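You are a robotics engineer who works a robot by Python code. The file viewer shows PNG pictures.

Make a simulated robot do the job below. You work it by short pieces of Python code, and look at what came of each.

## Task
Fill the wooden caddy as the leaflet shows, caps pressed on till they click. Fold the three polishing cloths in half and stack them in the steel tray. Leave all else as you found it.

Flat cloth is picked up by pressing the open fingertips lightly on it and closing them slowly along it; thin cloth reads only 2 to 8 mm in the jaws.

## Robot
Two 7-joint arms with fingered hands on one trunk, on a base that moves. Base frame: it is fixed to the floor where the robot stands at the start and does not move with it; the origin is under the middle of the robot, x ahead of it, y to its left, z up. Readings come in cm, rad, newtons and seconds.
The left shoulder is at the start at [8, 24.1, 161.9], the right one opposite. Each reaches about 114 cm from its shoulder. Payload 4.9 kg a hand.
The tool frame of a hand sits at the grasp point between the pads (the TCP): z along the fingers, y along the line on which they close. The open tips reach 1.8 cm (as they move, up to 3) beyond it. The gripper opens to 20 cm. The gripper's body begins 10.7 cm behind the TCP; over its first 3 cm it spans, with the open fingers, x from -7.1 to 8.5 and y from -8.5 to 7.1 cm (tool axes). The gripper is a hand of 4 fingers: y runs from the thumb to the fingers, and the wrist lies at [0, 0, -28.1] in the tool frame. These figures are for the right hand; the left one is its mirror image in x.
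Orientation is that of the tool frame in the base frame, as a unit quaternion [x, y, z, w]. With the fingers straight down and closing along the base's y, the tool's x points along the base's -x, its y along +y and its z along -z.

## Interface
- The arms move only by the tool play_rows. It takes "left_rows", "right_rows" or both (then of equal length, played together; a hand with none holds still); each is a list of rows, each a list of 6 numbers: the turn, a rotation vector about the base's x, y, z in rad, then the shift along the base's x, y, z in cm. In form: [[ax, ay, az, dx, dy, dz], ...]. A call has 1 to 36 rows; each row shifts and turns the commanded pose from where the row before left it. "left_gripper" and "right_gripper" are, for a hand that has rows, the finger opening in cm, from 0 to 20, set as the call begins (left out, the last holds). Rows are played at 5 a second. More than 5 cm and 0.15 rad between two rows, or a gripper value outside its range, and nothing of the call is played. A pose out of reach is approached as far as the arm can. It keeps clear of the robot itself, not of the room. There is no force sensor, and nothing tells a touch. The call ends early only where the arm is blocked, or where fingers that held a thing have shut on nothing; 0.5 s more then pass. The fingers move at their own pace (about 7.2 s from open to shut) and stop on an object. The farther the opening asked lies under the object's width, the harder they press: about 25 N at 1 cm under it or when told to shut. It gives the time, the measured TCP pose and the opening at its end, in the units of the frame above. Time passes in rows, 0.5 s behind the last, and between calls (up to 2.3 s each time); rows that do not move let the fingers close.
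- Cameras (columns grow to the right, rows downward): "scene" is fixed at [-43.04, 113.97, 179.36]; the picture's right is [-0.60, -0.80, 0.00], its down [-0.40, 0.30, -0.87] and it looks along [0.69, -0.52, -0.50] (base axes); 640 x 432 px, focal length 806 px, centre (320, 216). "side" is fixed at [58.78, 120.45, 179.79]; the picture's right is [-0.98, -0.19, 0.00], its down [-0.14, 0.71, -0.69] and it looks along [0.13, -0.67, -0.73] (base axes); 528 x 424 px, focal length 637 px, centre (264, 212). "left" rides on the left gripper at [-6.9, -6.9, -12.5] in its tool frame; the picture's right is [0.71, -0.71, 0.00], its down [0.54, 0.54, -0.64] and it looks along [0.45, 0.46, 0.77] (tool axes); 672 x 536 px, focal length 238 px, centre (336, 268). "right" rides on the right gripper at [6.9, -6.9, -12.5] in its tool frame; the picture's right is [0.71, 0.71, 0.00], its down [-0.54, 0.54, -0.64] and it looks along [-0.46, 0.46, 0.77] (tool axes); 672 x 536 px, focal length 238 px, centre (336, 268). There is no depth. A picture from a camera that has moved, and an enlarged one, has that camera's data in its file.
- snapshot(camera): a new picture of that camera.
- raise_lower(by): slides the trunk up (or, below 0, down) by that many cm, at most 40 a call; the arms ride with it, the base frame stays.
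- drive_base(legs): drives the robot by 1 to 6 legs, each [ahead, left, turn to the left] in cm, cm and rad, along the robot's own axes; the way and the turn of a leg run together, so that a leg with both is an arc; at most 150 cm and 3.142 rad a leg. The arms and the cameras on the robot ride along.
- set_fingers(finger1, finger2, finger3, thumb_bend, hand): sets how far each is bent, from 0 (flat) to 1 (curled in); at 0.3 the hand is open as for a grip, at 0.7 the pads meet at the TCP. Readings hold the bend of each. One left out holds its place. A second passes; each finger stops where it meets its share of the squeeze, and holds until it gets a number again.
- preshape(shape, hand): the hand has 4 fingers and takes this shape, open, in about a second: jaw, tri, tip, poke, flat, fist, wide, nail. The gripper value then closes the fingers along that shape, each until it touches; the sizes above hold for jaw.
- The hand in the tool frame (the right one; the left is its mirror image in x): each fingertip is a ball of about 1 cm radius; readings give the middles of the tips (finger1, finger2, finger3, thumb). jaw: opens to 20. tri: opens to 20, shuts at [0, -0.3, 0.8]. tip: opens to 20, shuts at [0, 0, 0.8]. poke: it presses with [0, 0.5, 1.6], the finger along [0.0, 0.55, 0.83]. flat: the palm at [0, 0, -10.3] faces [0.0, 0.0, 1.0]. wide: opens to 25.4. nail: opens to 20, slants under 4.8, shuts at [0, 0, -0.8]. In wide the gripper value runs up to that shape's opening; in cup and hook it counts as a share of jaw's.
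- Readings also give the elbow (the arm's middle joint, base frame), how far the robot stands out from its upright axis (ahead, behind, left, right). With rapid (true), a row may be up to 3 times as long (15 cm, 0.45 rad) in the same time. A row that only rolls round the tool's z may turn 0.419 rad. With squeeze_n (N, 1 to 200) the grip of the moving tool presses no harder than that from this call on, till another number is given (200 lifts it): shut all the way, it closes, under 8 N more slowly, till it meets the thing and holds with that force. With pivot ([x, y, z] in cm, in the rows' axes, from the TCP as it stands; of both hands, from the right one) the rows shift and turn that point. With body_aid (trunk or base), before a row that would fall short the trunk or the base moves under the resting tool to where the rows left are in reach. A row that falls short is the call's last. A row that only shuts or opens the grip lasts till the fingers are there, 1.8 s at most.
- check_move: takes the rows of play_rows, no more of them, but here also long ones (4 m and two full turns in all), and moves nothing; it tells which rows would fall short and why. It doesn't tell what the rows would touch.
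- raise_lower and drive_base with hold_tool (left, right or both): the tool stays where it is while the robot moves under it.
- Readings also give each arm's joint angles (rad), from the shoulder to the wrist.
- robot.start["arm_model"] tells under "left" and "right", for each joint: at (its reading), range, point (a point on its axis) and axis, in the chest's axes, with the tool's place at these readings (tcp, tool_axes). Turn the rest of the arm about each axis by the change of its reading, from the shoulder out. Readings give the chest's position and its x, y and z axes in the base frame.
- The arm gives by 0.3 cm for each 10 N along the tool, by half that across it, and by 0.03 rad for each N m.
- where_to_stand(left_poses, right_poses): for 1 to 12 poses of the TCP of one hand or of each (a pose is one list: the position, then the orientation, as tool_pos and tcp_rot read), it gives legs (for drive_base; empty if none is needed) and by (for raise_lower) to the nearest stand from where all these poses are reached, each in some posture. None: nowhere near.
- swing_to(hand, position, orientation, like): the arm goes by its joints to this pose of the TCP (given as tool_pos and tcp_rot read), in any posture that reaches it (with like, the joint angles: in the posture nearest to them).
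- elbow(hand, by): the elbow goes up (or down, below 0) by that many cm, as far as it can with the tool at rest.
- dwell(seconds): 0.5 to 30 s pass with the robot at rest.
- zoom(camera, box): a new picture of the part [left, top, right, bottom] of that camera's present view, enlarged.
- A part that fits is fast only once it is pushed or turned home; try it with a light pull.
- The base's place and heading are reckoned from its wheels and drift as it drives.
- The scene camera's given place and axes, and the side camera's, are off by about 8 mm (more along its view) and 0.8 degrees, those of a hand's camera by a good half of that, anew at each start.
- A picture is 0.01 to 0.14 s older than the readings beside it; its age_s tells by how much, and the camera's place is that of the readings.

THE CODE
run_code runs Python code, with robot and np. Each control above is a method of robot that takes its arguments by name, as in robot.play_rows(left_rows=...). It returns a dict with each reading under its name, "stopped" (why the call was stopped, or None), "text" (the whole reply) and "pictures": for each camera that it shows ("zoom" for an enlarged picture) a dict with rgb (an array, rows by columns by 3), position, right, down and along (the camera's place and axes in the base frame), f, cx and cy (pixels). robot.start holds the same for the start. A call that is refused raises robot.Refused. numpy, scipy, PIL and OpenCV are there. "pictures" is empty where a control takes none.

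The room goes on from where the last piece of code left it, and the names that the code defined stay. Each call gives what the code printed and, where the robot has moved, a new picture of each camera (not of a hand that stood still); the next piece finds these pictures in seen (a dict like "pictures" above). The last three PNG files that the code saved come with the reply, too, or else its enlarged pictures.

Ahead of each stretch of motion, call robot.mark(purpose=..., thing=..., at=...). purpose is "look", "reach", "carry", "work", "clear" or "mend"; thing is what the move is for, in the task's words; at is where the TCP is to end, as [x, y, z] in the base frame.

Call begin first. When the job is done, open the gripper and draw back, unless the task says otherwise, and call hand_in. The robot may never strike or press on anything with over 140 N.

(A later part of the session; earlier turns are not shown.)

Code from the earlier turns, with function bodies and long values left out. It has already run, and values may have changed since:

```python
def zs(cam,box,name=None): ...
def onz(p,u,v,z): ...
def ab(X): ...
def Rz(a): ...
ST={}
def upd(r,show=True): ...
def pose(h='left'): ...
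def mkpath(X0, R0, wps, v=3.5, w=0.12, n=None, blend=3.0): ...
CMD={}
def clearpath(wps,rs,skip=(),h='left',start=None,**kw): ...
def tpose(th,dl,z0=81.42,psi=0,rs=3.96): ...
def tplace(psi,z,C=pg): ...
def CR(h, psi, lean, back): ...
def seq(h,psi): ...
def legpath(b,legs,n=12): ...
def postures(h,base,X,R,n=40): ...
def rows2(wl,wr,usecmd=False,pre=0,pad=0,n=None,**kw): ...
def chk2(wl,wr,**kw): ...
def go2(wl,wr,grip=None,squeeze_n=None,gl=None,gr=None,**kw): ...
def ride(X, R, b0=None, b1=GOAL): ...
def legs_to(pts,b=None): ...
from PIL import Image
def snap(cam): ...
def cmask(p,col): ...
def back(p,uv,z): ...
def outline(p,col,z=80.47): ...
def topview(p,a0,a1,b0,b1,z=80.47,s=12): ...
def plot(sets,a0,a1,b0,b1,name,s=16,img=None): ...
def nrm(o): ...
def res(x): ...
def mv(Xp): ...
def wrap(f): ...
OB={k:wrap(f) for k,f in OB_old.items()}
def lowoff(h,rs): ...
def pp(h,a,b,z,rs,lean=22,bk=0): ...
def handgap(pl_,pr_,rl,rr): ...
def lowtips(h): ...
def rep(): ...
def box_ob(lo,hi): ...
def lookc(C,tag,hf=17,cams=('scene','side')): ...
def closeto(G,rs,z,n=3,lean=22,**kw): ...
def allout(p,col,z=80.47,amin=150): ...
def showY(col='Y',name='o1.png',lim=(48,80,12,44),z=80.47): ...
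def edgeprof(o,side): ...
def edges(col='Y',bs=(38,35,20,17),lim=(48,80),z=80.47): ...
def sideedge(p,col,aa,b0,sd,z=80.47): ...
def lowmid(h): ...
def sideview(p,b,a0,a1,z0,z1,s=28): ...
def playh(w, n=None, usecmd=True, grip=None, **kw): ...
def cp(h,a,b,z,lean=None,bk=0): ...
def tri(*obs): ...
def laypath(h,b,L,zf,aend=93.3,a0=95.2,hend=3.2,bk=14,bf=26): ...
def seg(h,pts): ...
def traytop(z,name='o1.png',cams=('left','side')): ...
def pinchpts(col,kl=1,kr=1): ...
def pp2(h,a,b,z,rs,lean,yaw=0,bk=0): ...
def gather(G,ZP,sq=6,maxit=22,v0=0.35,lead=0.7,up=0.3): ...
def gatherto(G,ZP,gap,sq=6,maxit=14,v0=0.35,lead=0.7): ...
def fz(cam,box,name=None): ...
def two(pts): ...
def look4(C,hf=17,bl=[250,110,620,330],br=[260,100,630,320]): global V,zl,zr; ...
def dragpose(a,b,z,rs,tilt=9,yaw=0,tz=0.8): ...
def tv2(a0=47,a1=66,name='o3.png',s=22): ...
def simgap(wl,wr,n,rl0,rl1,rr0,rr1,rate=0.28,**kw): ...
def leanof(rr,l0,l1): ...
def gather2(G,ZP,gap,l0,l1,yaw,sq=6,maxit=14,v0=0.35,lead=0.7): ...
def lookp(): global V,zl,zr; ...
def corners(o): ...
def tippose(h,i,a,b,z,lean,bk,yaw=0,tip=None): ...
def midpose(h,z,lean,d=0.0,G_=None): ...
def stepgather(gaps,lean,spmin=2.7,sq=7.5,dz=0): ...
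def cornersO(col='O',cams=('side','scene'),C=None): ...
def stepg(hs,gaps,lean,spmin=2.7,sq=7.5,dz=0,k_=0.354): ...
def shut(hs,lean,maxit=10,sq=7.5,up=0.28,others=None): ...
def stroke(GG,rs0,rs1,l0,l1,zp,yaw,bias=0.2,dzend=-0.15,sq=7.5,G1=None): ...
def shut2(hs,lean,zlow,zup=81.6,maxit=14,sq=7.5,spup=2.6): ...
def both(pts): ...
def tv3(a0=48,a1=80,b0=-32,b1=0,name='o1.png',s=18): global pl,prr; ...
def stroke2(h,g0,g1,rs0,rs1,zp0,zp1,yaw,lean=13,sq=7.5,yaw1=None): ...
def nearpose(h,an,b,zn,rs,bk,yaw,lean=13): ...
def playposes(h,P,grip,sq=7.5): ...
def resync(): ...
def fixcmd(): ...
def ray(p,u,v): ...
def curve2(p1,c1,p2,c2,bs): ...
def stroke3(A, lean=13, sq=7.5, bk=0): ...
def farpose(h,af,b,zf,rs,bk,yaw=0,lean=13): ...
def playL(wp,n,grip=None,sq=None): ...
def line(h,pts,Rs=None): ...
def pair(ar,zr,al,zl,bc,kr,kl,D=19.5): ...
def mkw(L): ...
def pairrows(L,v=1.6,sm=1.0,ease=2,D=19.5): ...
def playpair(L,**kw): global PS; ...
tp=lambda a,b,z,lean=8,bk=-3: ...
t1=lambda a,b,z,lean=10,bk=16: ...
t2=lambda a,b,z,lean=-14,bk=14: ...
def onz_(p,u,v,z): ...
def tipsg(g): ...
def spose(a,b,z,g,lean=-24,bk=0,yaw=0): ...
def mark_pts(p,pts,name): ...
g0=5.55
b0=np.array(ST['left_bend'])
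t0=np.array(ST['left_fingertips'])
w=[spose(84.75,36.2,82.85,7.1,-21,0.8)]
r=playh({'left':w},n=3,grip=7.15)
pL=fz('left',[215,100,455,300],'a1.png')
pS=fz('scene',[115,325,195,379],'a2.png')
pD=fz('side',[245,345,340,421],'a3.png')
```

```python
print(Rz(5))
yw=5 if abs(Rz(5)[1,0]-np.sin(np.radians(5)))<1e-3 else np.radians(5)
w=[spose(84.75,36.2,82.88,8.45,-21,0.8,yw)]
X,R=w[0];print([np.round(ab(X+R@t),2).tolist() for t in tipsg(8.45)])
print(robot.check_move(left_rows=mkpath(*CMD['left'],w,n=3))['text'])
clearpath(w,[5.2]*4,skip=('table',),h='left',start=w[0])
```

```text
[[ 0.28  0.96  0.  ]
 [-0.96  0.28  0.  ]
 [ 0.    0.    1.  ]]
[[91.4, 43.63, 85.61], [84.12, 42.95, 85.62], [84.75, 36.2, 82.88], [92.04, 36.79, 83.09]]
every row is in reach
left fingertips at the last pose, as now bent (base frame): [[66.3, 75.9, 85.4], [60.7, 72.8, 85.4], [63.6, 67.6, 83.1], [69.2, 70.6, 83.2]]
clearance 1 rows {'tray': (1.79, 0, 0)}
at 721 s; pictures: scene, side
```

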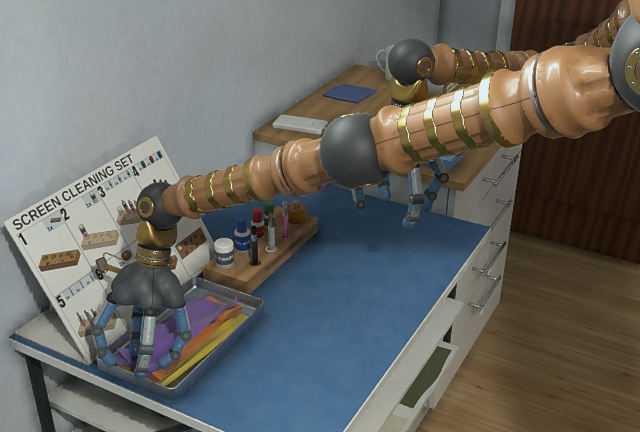

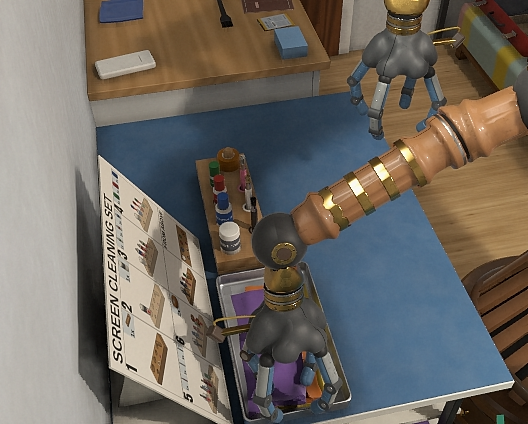

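```python
w=[spose(84.75,36.2,82.88,8.45,-21,0.3,np.radians(5))]
r=playh({'left':w},n=3,grip=8.5);print(r['stopped']);rep()
pL=fz('left',[215,100,455,300],'a1.png'); pS=fz('scene',[105,320,195,381],'a2.png'); pD=fz('side',[240,345,335,421],'a3.png')
```

```text
None
left gap 8.4 rs [5.2  5.15 5.18 5.28] low [[84.44, 42.76, 85.28], [91.77, 42.92, 85.27]] up [[84.58, 35.9, 82.67], [91.99, 36.01, 82.75]] err [ 0.03 -0.5  -0.22]
right gap 9.96 rs [5.97 5.94 5.89 5.91] low [[53.8, -8.11, 102.04], [62.11, -8.05, 102.03]] up [[53.77, 0.36, 102.69], [62.15, 0.27, 102.77]] err [-0.06 -0.13 -0.01]
at 722 s; pictures: scene, left, side, a1.png, a2.png, a3.png
```

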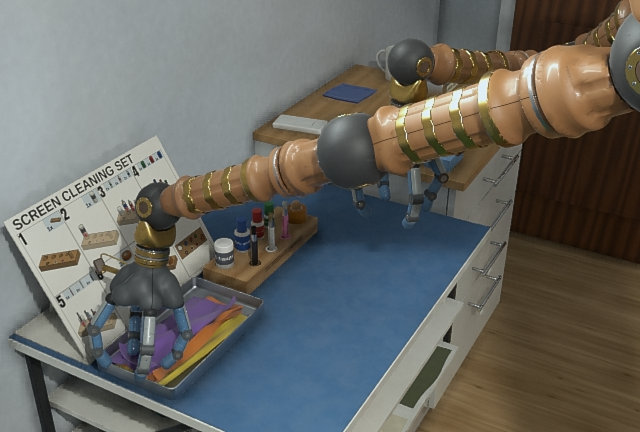

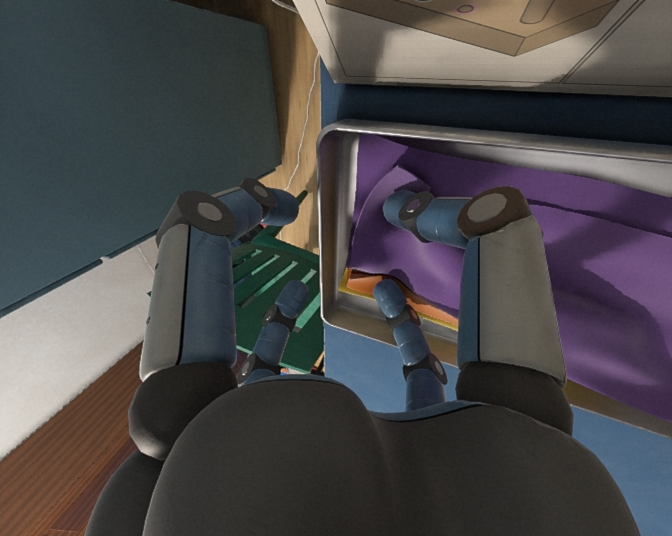

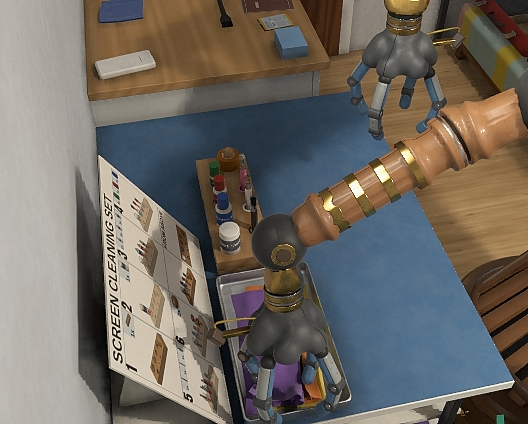

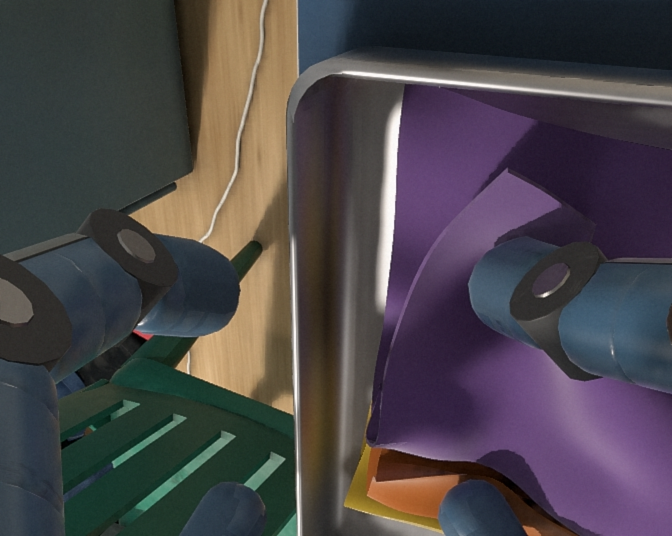

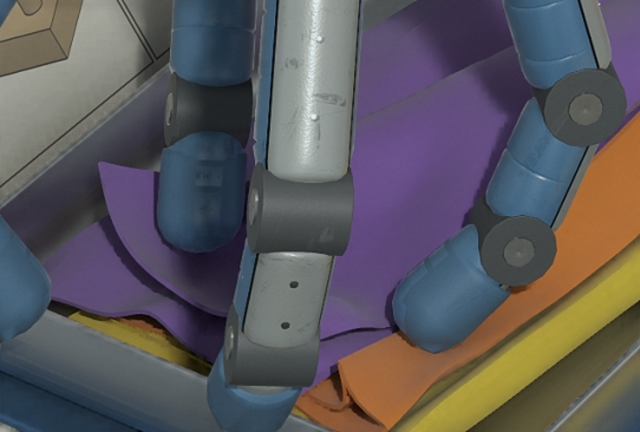

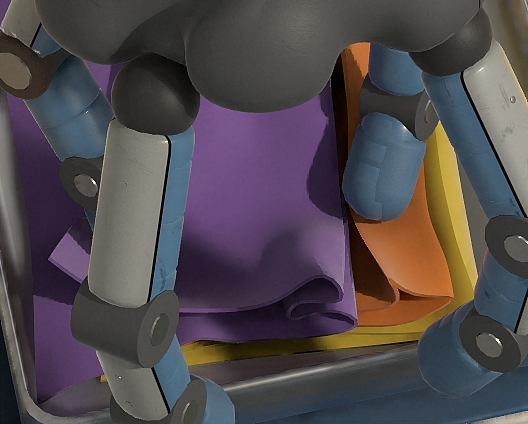

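```python
w=[spose(84.6,36.1,84.3,8.45,-20,1.5,np.radians(4)),spose(83.2,35.4,87.5,8.45,-16,4,np.radians(2))]
robot.mark(purpose='clear',thing='purple polishing cloth',at=[float(x) for x in w[-1][0]])
r=playh({'left':w},n=6,blend=1.0);print(r['stopped']);rep()
pL=fz('left',[290,95,530,287],'a1.png'); pS=fz('scene',[105,320,195,381],'a2.png'); pD=fz('side',[240,345,335,421],'a3.png')
```

```text
None
left gap 8.32 rs [5.2  5.15 5.18 5.27] low [[82.87, 42.19, 89.43], [90.17, 41.99, 89.93]] up [[82.79, 35.14, 87.4], [90.1, 34.81, 88.1]] err [-0.22 -0.46 -0.08]
right gap 9.96 rs [5.97 5.94 5.89 5.91] low [[53.84, -8.06, 102.04], [62.14, -8.0, 102.03]] up [[53.81, 0.41, 102.69], [62.19, 0.32, 102.77]] err [-0.03 -0.08 -0.01]
at 724 s; pictures: scene, left, side, a1.png, a2.png, a3.png
```

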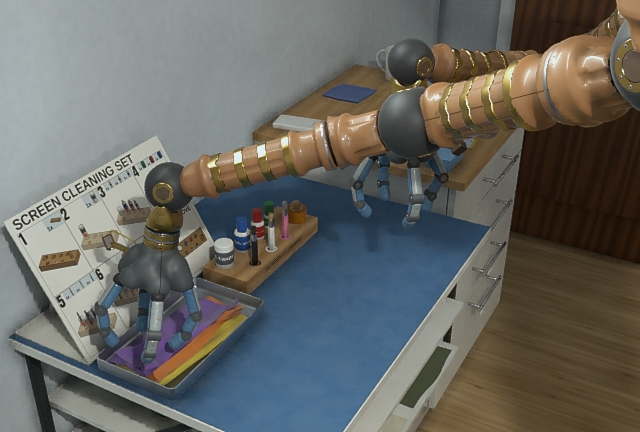

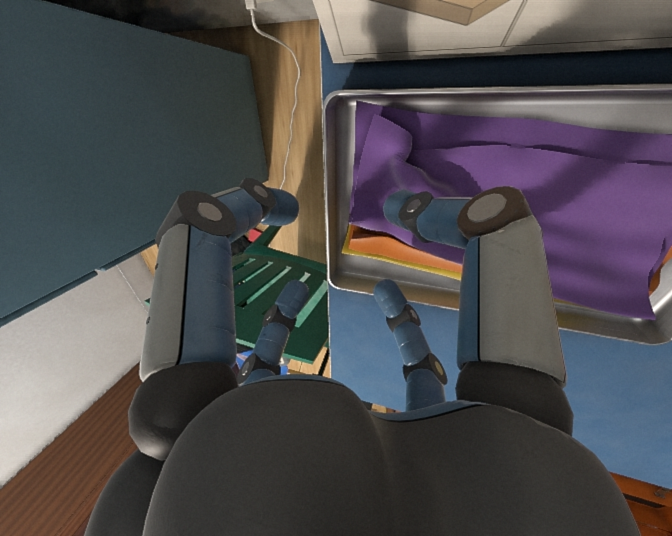

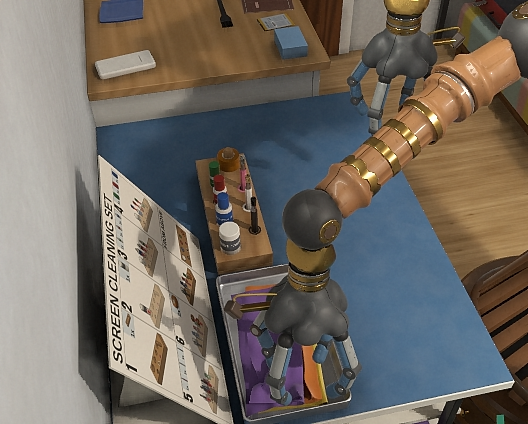

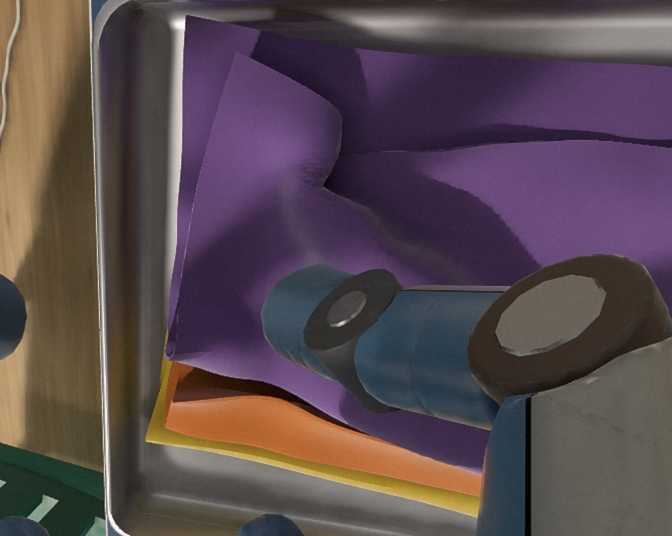

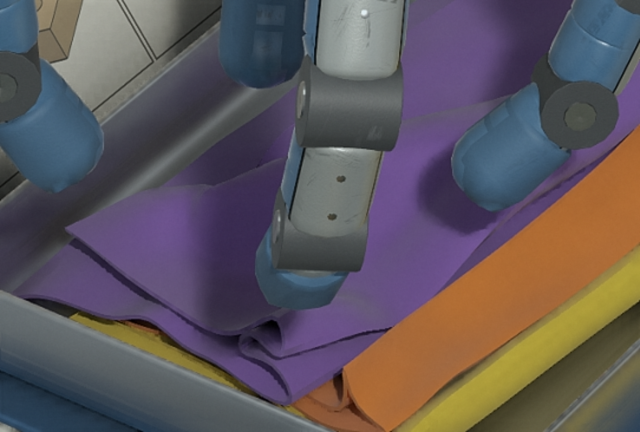

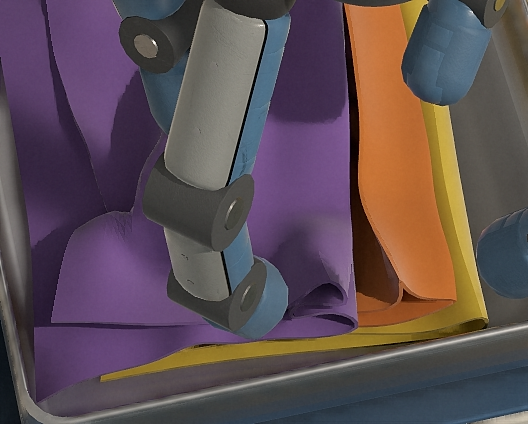

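```python
print('top');tri((pL,237,53),(pS,66,228),(pD,52,321))
print('bot');tri((pL,187,16),(pS,18,297),(pD,36,402))
print('tent');tri((pL,342,122),(pD,112,211));tri((pL,325,186),(pD,131,212));tri((pL,350,153),(pD,104,203))
traytop(82.0,'a3.png')
p0=snap('left')
for nm,uv,z in (('topR',(668,163),82),('botR',(671,135),81.5),('foldR',(652,316),82.3),('foldL',(350,221),82)): print(nm,np.round(onz(p0,*uv,z),2))
```

```text
top
[95.1  37.78 82.33] res [0.02, 0.01, 0.01]
bot
[95.87 39.37 80.8 ] res [0.14, 0.23, 0.1]
tent
[93.11 34.83 82.55] res [0.48, 0.48]
[92.07 35.03 82.72] res [0.03, 0.03]
[92.84 34.5  82.6 ] res [0.02, 0.02]
topR [92.55 19.13 82.  ]
botR [94.03 19.58 81.5 ]
foldR [80.9  13.22 82.3 ]
foldL [86.31 39.49 82.  ]
at 724 s; pictures: a3.png
```

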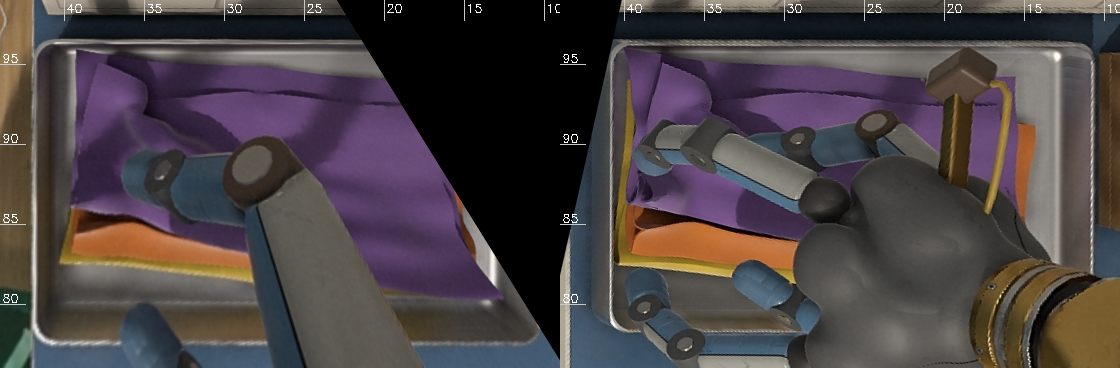

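```python
w=[pp2('left',74,31,97,5,4,0,4),pp2('left',58,24,102,6,5)]
clearpath(w,[5.9]*4,skip=(),h='left',start=CMD['left'])
rows=mkpath(*CMD['left'],w);c=robot.check_move(left_rows=rows)['text'];print(len(rows),c)
if 'every row is in reach' in c:
    robot.mark(purpose='clear',thing='steel tray with the stacked polishing cloths',at=[float(x) for x in w[-1][0]])
    r=playh({'left':w},grip=10);print(r['stopped']);rep()
    pS=fz('scene',[90,265,275,405],'a1.png'); pD=fz('side',[195,260,385,424],'a2.png'); traytop(82.0,'a3.png',cams=('scene','side'))
```

```text
clearance 13 rows {}
13 every row is in reach
left fingertips at the last pose, as now bent (base frame): [[47.5, 45.5, 102.0], [40.6, 42.9, 101.8], [43.1, 36.0, 102.5], [50.0, 38.6, 102.7]]
None
left gap 9.84 rs [5.83 5.94 5.87 6.  ] low [[53.75, 23.71, 101.68], [62.02, 23.26, 101.93]] up [[53.37, 15.39, 102.37], [61.74, 14.89, 102.63]] err [-0.3  -0.44 -0.14]
right gap 9.96 rs [5.97 5.94 5.89 5.91] low [[53.87, -8.05, 102.03], [62.18, -7.99, 102.02]] up [[53.84, 0.42, 102.68], [62.22, 0.32, 102.76]] err [ 0.01 -0.07 -0.02]
at 727 s; pictures: scene, left, side, a1.png, a2.png, a3.png
```

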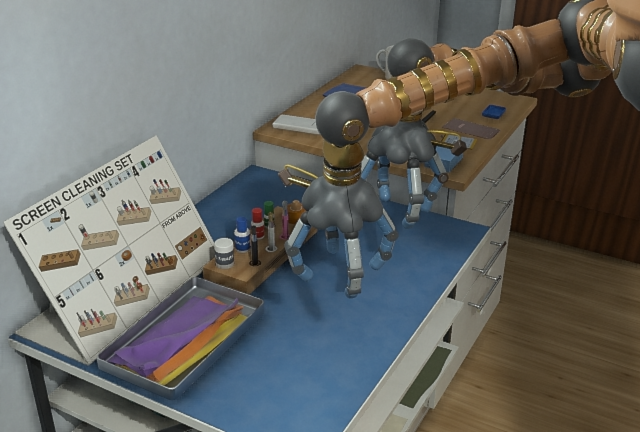

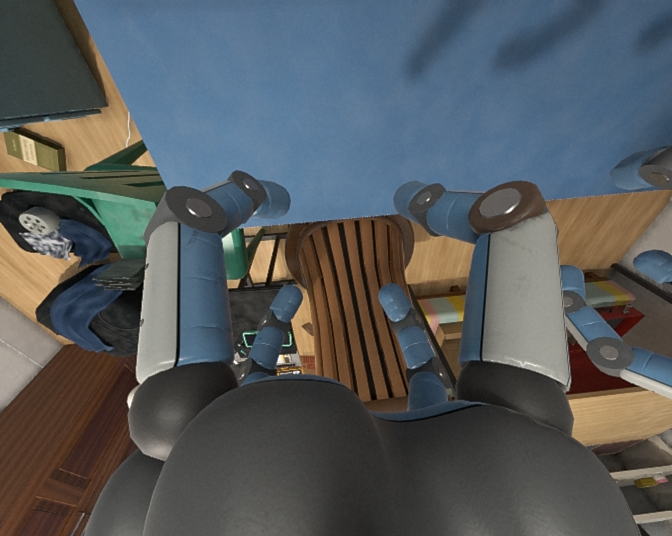

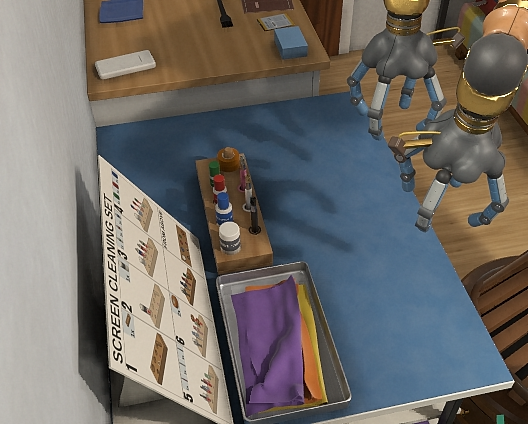

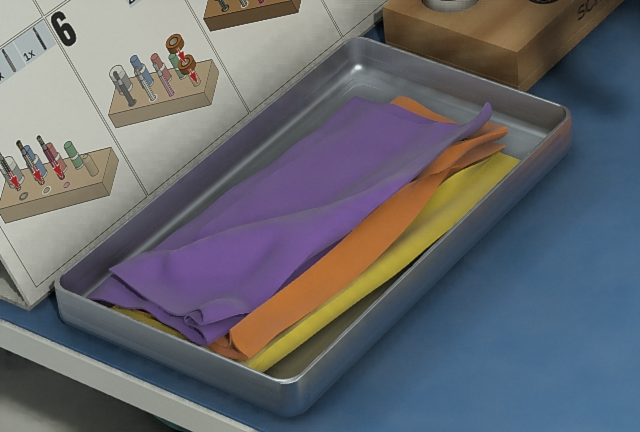

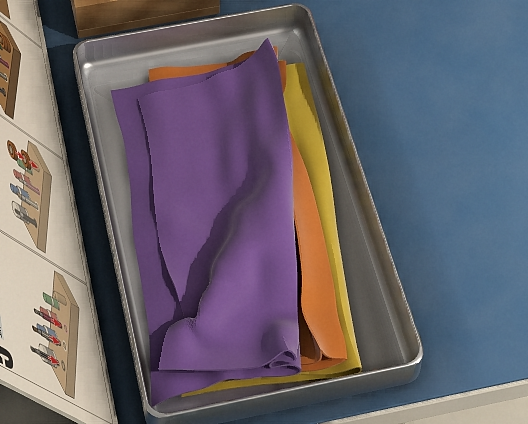

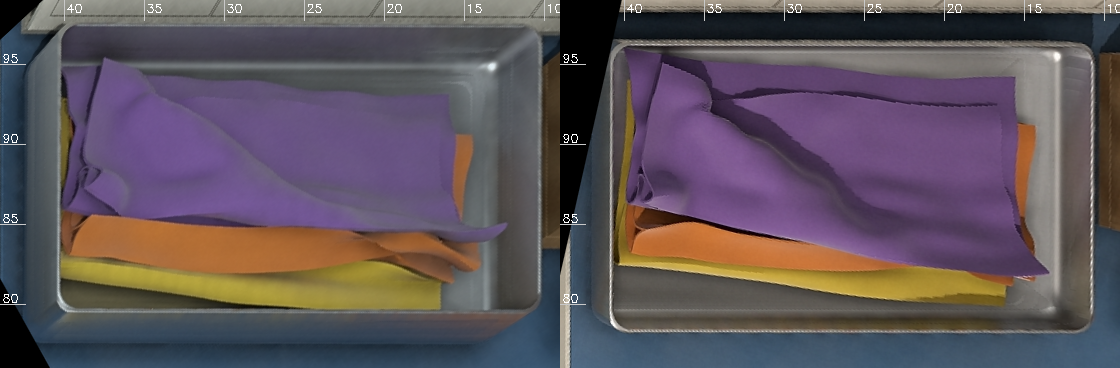

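```python
print('purple fold right');tri((pS,488,103),(pD,267,39))
print('top right');tri((pS,362,101),(pD,138,98))
c1=zs('side',[170,135,300,275]);c2=zs('scene',[5,130,325,346])
Image.fromarray(np.concatenate([np.array(Image.fromarray(c1['rgb']).resize((int(c1['rgb'].shape[1]*432/c1['rgb'].shape[0]),432))),np.array(Image.fromarray(c2['rgb']).resize((640,432)))],1)).save('f1.png')
for cam,nm in (('scene','f2.png'),('side','f3.png')):
    now=robot.snapshot(camera=cam)['pictures'][cam]['rgb'];st0=robot.start['pictures'][cam]['rgb']
    Image.fromarray(np.concatenate([st0,now],1)).save(nm)
```

```text
purple fold right
[82.56 15.65 84.96] res [0.01, 0.01]
top right
[92.34 16.39 81.97] res [0.16, 0.16]
at 727 s; pictures: f1.png, f2.png, f3.png
```

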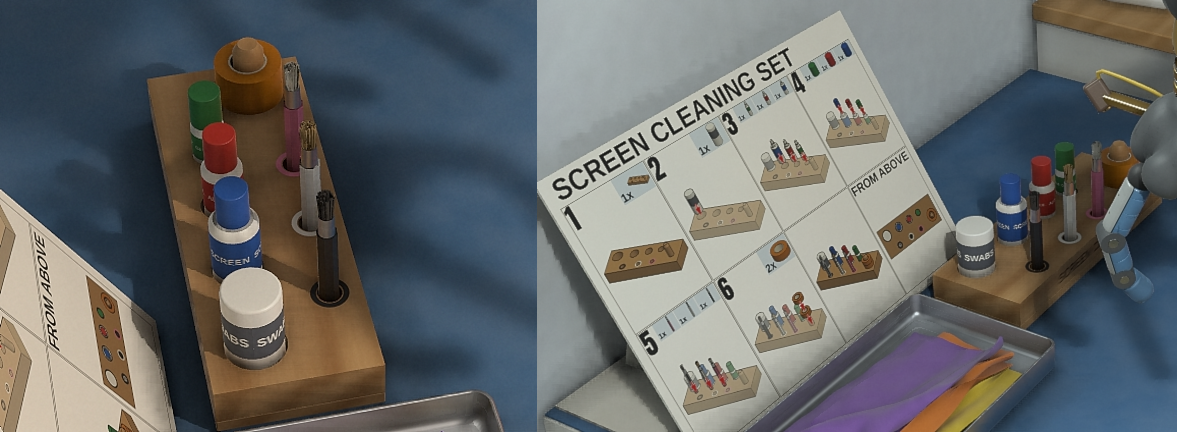

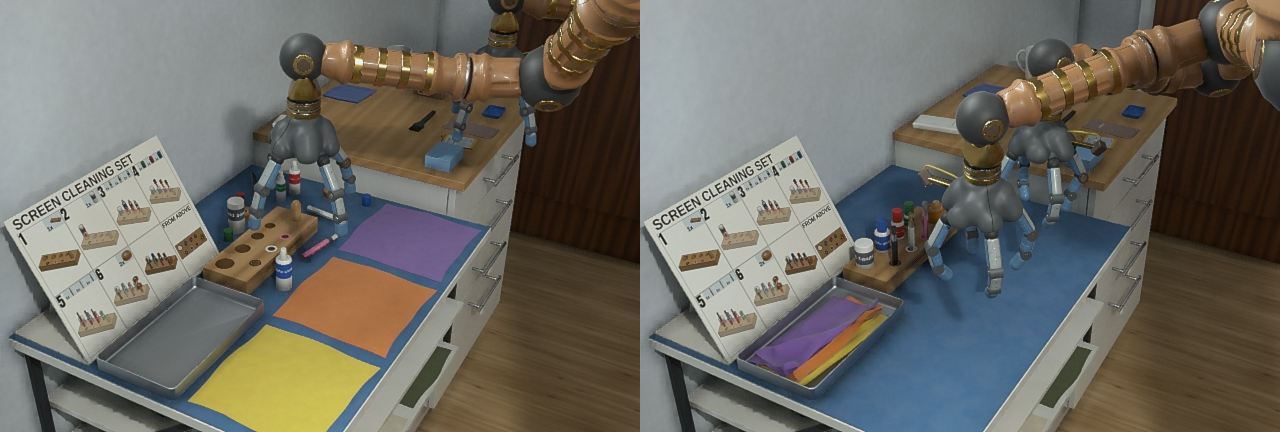

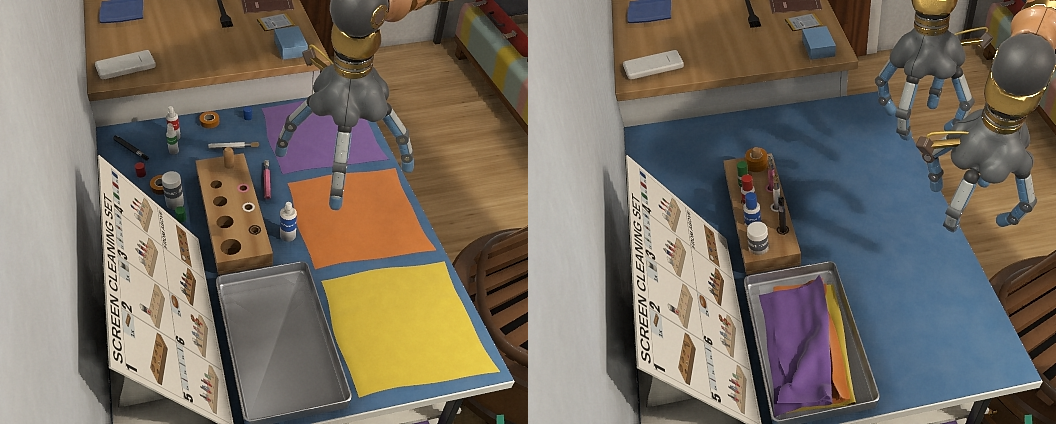

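```python
pS=fz('scene',[195,285,255,325],'a1.png'); pD=fz('side',[245,262,333,333],'a2.png'); pS2=fz('scene',[110,290,250,385],'a3.png')
```

```text
at 727 s; pictures: a1.png, a2.png, a3.png
```

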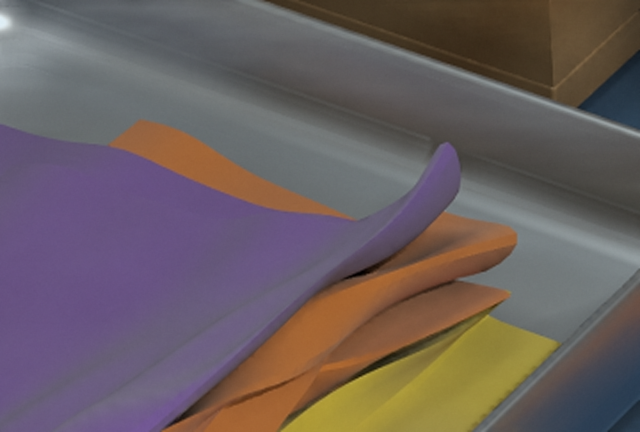

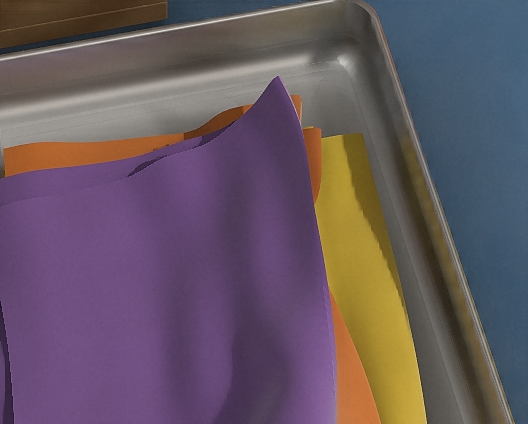

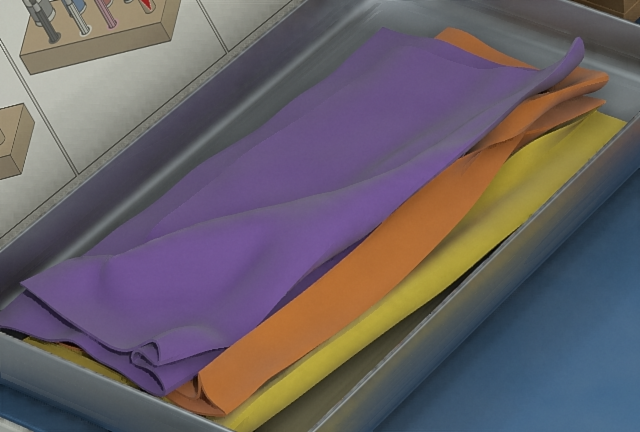

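```python
def tri_(*obs):
    A=np.zeros((3,3));b=np.zeros(3);rs_=[]
    for p_,u,v in obs:
        d=np.array(p_['along'])+(u-p_['cx'])/p_['f']*np.array(p_['right'])+(v-p_['cy'])/p_['f']*np.array(p_['down']);d/=np.linalg.norm(d);M=np.eye(3)-np.outer(d,d);A+=M;b+=M@p_['position'];rs_.append((M,np.array(p_['position'])))
    X=np.linalg.solve(A,b);return ab(X),max(np.linalg.norm(M@(X-o)) for M,o in rs_)
E=np.array([(278,77),(290,100),(300,135),(312,200),(327,285),(334,350),(338,420)],float)
tt=np.linspace(0,len(E)-1,120);EE=np.stack([np.interp(tt,range(len(E)),E[:,j]) for j in (0,1)],1)
for uv in ((447,143),(450,185),(410,232),(350,268),(300,300),(240,360),(185,412)):
    X,e=min((tri_((pS,*uv),(pD,*q_)) for q_ in EE),key=lambda t:t[1]);print(uv,np.round(X,2),round(e,2))
print('orange');tri((pS,514,236),(pD,302,98));tri((pS,509,294),(pD,320,128))
lean,bk=-8,12
wa=[t2(76,19.5,92.5,-4,9),t2(82.9,17.6,87.0,lean,bk)]
wb=[t2(82.95,17.2,85.4,lean,bk),t2(82.8,16.4,83.75,lean,bk)]
clearpath(wa[:1],[5.9]*4,skip=(),h='left',start=CMD['left']);clearpath(wa[1:],[4.2]*4,skip=(),h='left',start=wa[0]);clearpath(wb,[2.65]*4,skip=('table',),h='left',start=wa[-1])
rows=mkpath(*CMD['left'],wa+wb);print(len(rows),robot.check_move(left_rows=rows)['text'])
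```

```text
(447, 143) [82.53 15.69 85.05] 0.0
(450, 185) [82.27 16.04 84.4 ] 0.0
(410, 232) [82.25 17.4  84.22] 0.0
(350, 268) [82.43 19.03 84.41] 0.02
(300, 300) [82.59 20.4  84.53] 0.01
(240, 360) [82.73 22.11 84.25] 0.0
(185, 412) [82.9  23.61 84.02] 0.0
orange
[81.55 15.08 82.89] res [0.01, 0.01]
[81.15 15.9  82.23] res [0.01, 0.01]
clearance 9 rows {}
clearance 5 rows {}
clearance 2 rows {'tray': (1.51, 3, 1)}
12 every row is in reach
left fingertips at the last pose, as now bent (base frame): [[72.4, 55.2, 85.8], [64.7, 52.4, 84.0], [67.9, 44.7, 82.7], [75.7, 47.5, 84.6]]
at 727 s; pictures: scene, side
```

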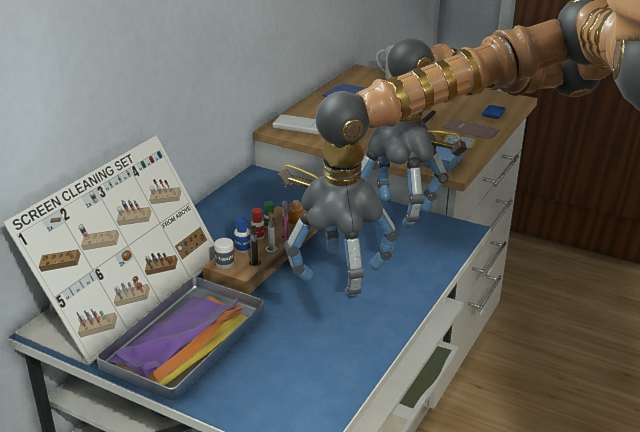

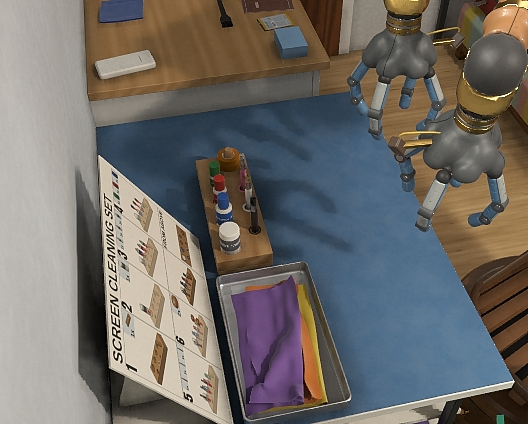

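```python
print(list(OB))
g=5.55;sp=lambda a,b,z,bk=13:spose(a,b,z,g,0,bk)
wa=[sp(77,17.5,92.5,10),sp(83.0,17.2,87.2)]
wb=[sp(83.0,17.0,85.4),sp(82.9,16.8,83.8)]
X,R=wb[-1];print([np.round(ab(X+R@t),2).tolist() for t in tipsg(g)])
clearpath(wa[:1],[5.9]*4,skip=(),h='left',start=CMD['left']);clearpath(wa[1:],[4.4]*4,skip=(),h='left',start=wa[0]);clearpath(wb,[3.8]*4,skip=('table',),h='left',start=wa[-1])
rowsA=mkpath(*CMD['left'],wa);rowsB=mkpath(*wa[-1],wb,v=0.9,blend=0.8)
c=robot.check_move(left_rows=rowsA+rowsB)['text'];print(len(rowsA),len(rowsB),c)
if 'every row is in reach' in c:
    robot.mark(purpose='work',thing='stack of polishing cloths: pat the folded edge down',at=[float(x) for x in X])
    r=upd(robot.play_rows(left_rows=rowsA+rowsB,left_gripper=5.6));CMD['left']=pose('left') if r['stopped'] else wb[-1];print(r['stopped']);rep()
    pS=fz('scene',[180,280,270,341],'a1.png'); pD=fz('side',[235,255,345,343],'a2.png')
```

```text
['table', 'caddy', 'wall', 'chest', 'box', 'remote', 'leaflet', 'peg', 'jar', 'blue', 'red', 'green', 'in_pink', 'in_white', 'in_black', 'tray']
[[88.07, 22.11, 85.0], [82.87, 22.11, 83.93], [82.9, 16.8, 83.8], [88.05, 16.8, 85.11]]
clearance 9 rows {}
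clearance 5 rows {}
clearance 2 rows {'tray': (1.98, 3, 1)}
11 6 every row is in reach
left fingertips at the last pose, as now bent (base frame): [[73.0, 56.7, 85.4], [65.3, 53.9, 83.4], [68.3, 46.1, 83.2], [76.0, 48.8, 85.4]]
None
left gap 5.43 rs [3.73 3.7  3.88 3.66] low [[82.72, 21.66, 83.8], [87.87, 21.43, 85.08]] up [[82.39, 16.32, 83.75], [87.57, 16.26, 85.02]] err [-0.32 -0.5  -0.08]
right gap 9.96 rs [5.97 5.94 5.89 5.91] low [[53.84, -8.06, 102.04], [62.15, -8.0, 102.03]] up [[53.82, 0.4, 102.69], [62.19, 0.31, 102.77]] err [-0.02 -0.08 -0.01]
at 730 s; pictures: scene, left, side, a1.png, a2.png
```

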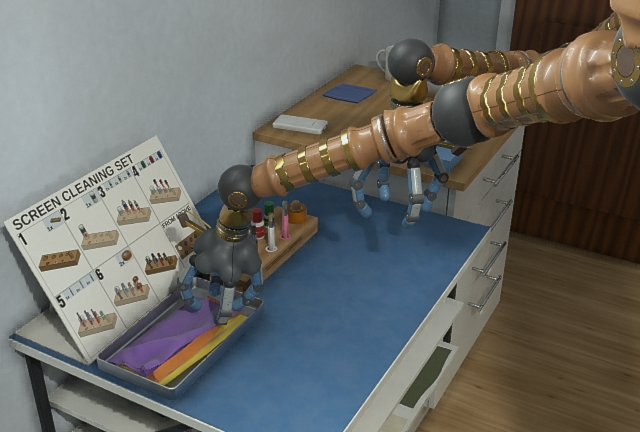

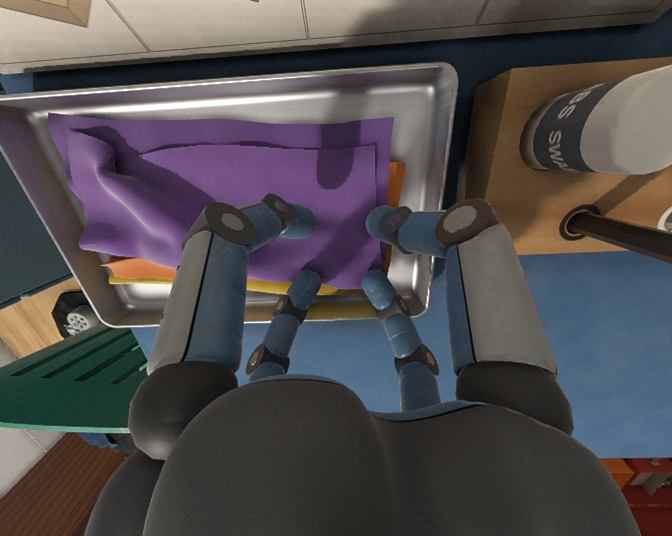

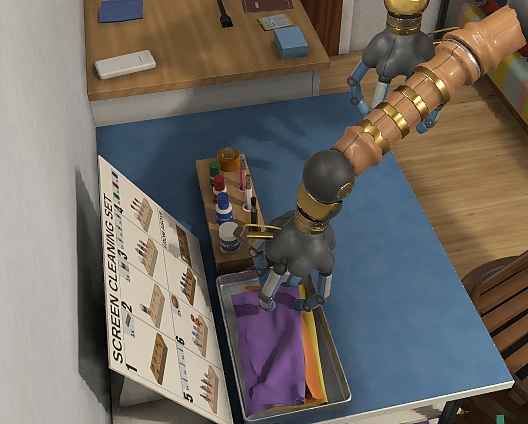

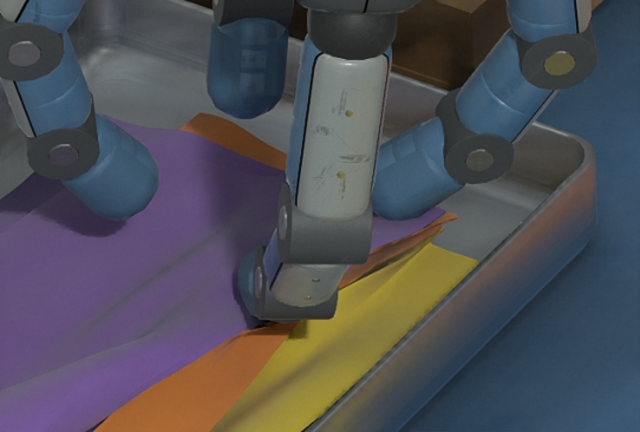

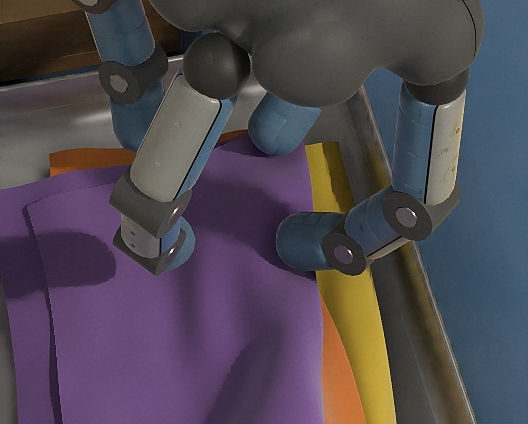

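```python
wp=[sp(82.9,16.8,83.5)];wu=[sp(82.9,16.8,86.8)];wc=[sp(78,18,92.5,10),pp2('left',58,24,102,6,5)]
r=playh({'left':wp},n=2);print(r['stopped'])
robot.mark(purpose='clear',thing='steel tray with the stacked polishing cloths',at=[float(x) for x in wc[-1][0]])
rowsU=mkpath(*CMD['left'],wu,n=4);rowsC=mkpath(*wu[-1],wc)
r=upd(robot.play_rows(left_rows=rowsU));print(r['stopped'])
if not r['stopped']:
    r=upd(robot.play_rows(left_rows=rowsC,left_gripper=10));CMD['left']=pose('left') if r['stopped'] else wc[-1];print(r['stopped'])
rep()
pS=fz('scene',[195,285,255,325],'a1.png'); pD=fz('side',[245,262,333,333],'a2.png'); pS2=fz('scene',[90,265,275,405],'a3.png')
```

```text
None
None
None
left gap 9.84 rs [5.91 5.96 5.93 5.97] low [[53.72, 23.67, 101.76], [62.16, 23.16, 102.02]] up [[53.31, 15.31, 102.39], [61.67, 14.83, 102.66]] err [-0.31 -0.49 -0.13]
right gap 9.96 rs [5.97 5.94 5.89 5.91] low [[53.85, -8.07, 102.03], [62.16, -8.01, 102.02]] up [[53.82, 0.4, 102.68], [62.2, 0.31, 102.76]] err [-0.01 -0.09 -0.02]
at 735 s; pictures: scene, left, side, a1.png, a2.png, a3.png
```

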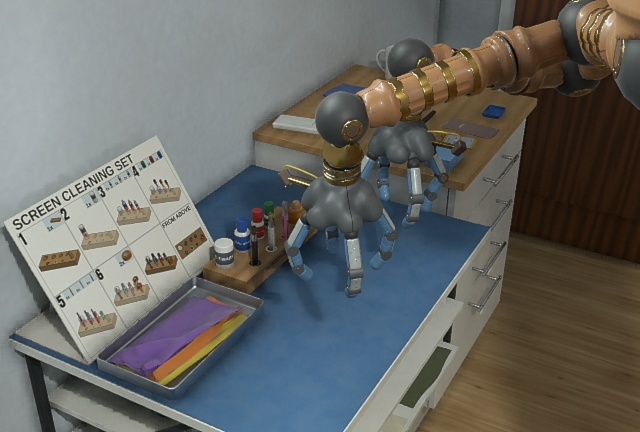

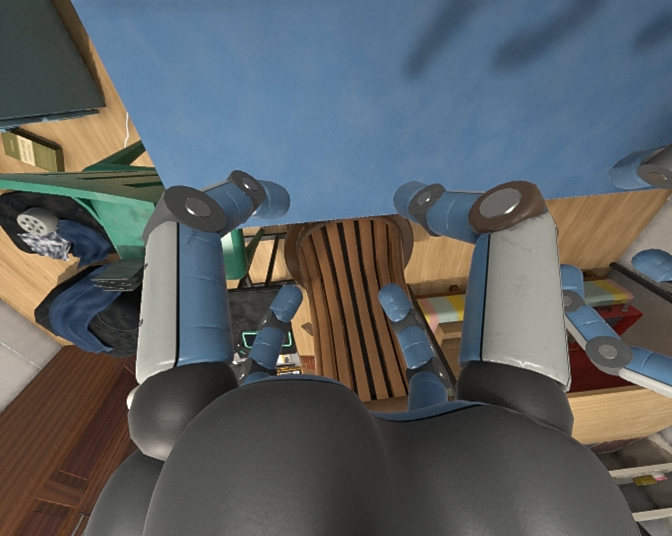

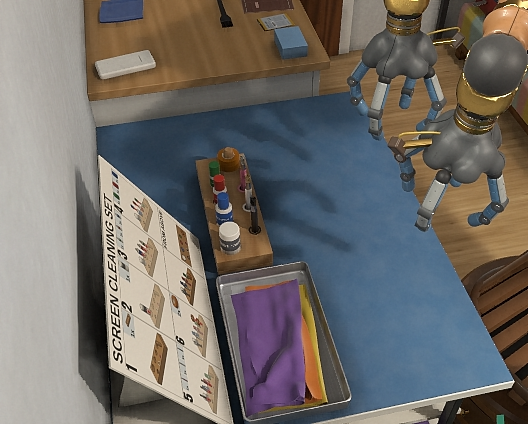

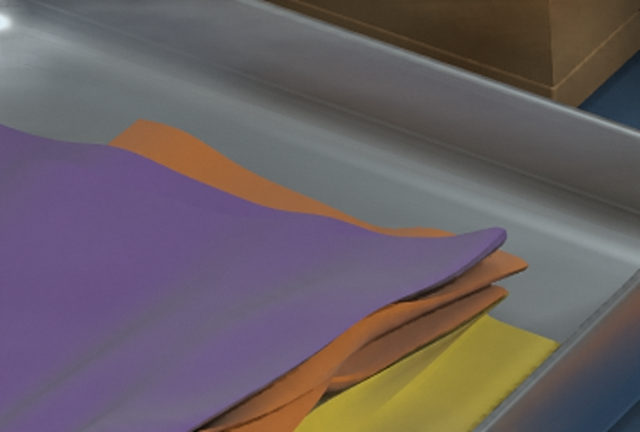

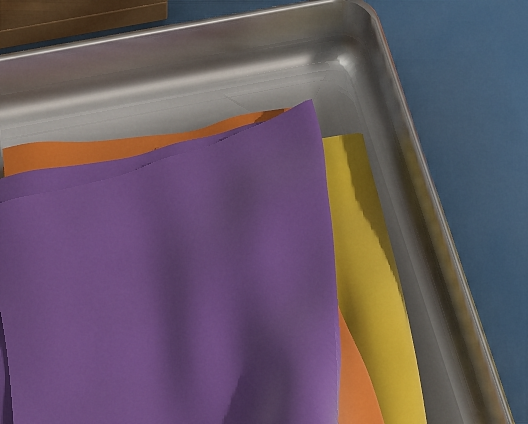

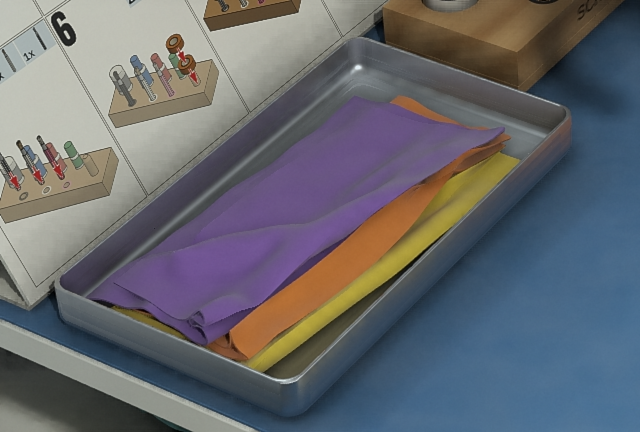

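```python
print('fold right');tri((pS,502,230),(pD,311,100))
pD2=fz('side',[195,260,385,424],'a1.png'); pD3=fz('side',[240,345,335,421],'a2.png'); pS3=fz('scene',[105,320,195,381])
traytop(82.0,'a3.png',cams=('scene','side'))
c1=zs('side',[170,135,300,275])
Image.fromarray(np.concatenate([np.array(Image.fromarray(c1['rgb']).resize((int(c1['rgb'].shape[1]*432/c1['rgb'].shape[0]),432))),pS3['rgb'][:432]],1)).save('a1.png')
```

```text
fold right
[81.41 15.65 83.45] res [0.02, 0.02]
at 735 s; pictures: a2.png, a3.png, a1.png
```

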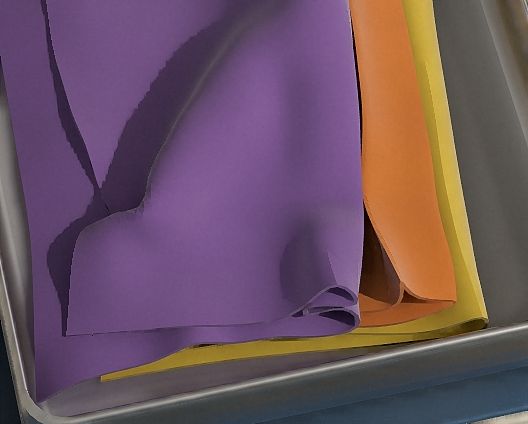

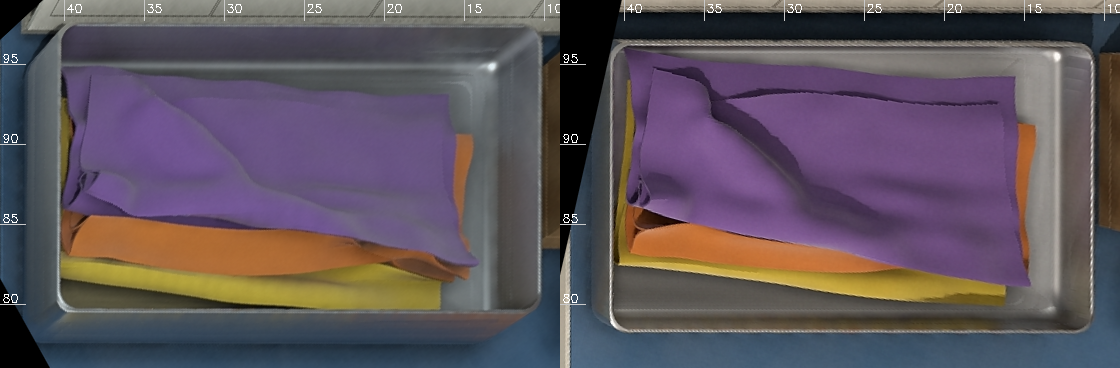

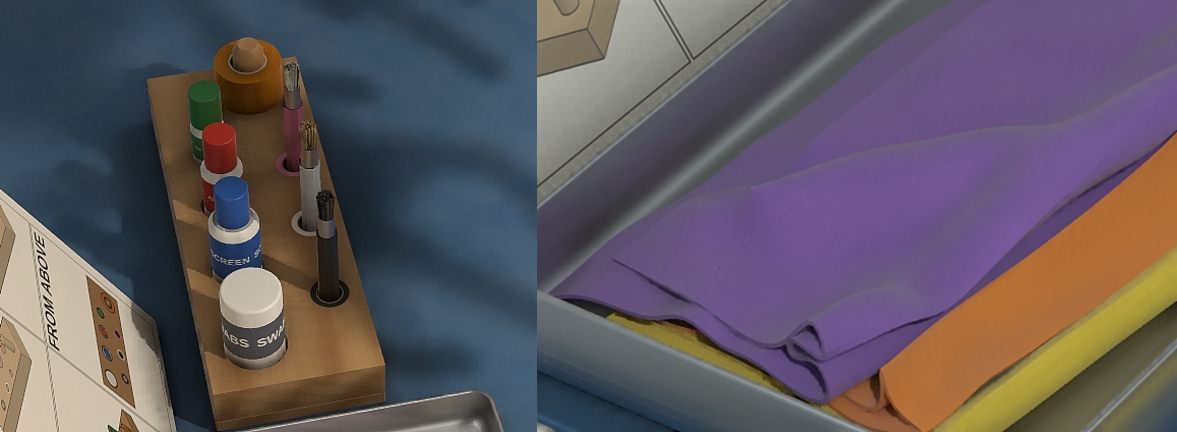

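Request:
hand_in()

```text
Handed in.
```

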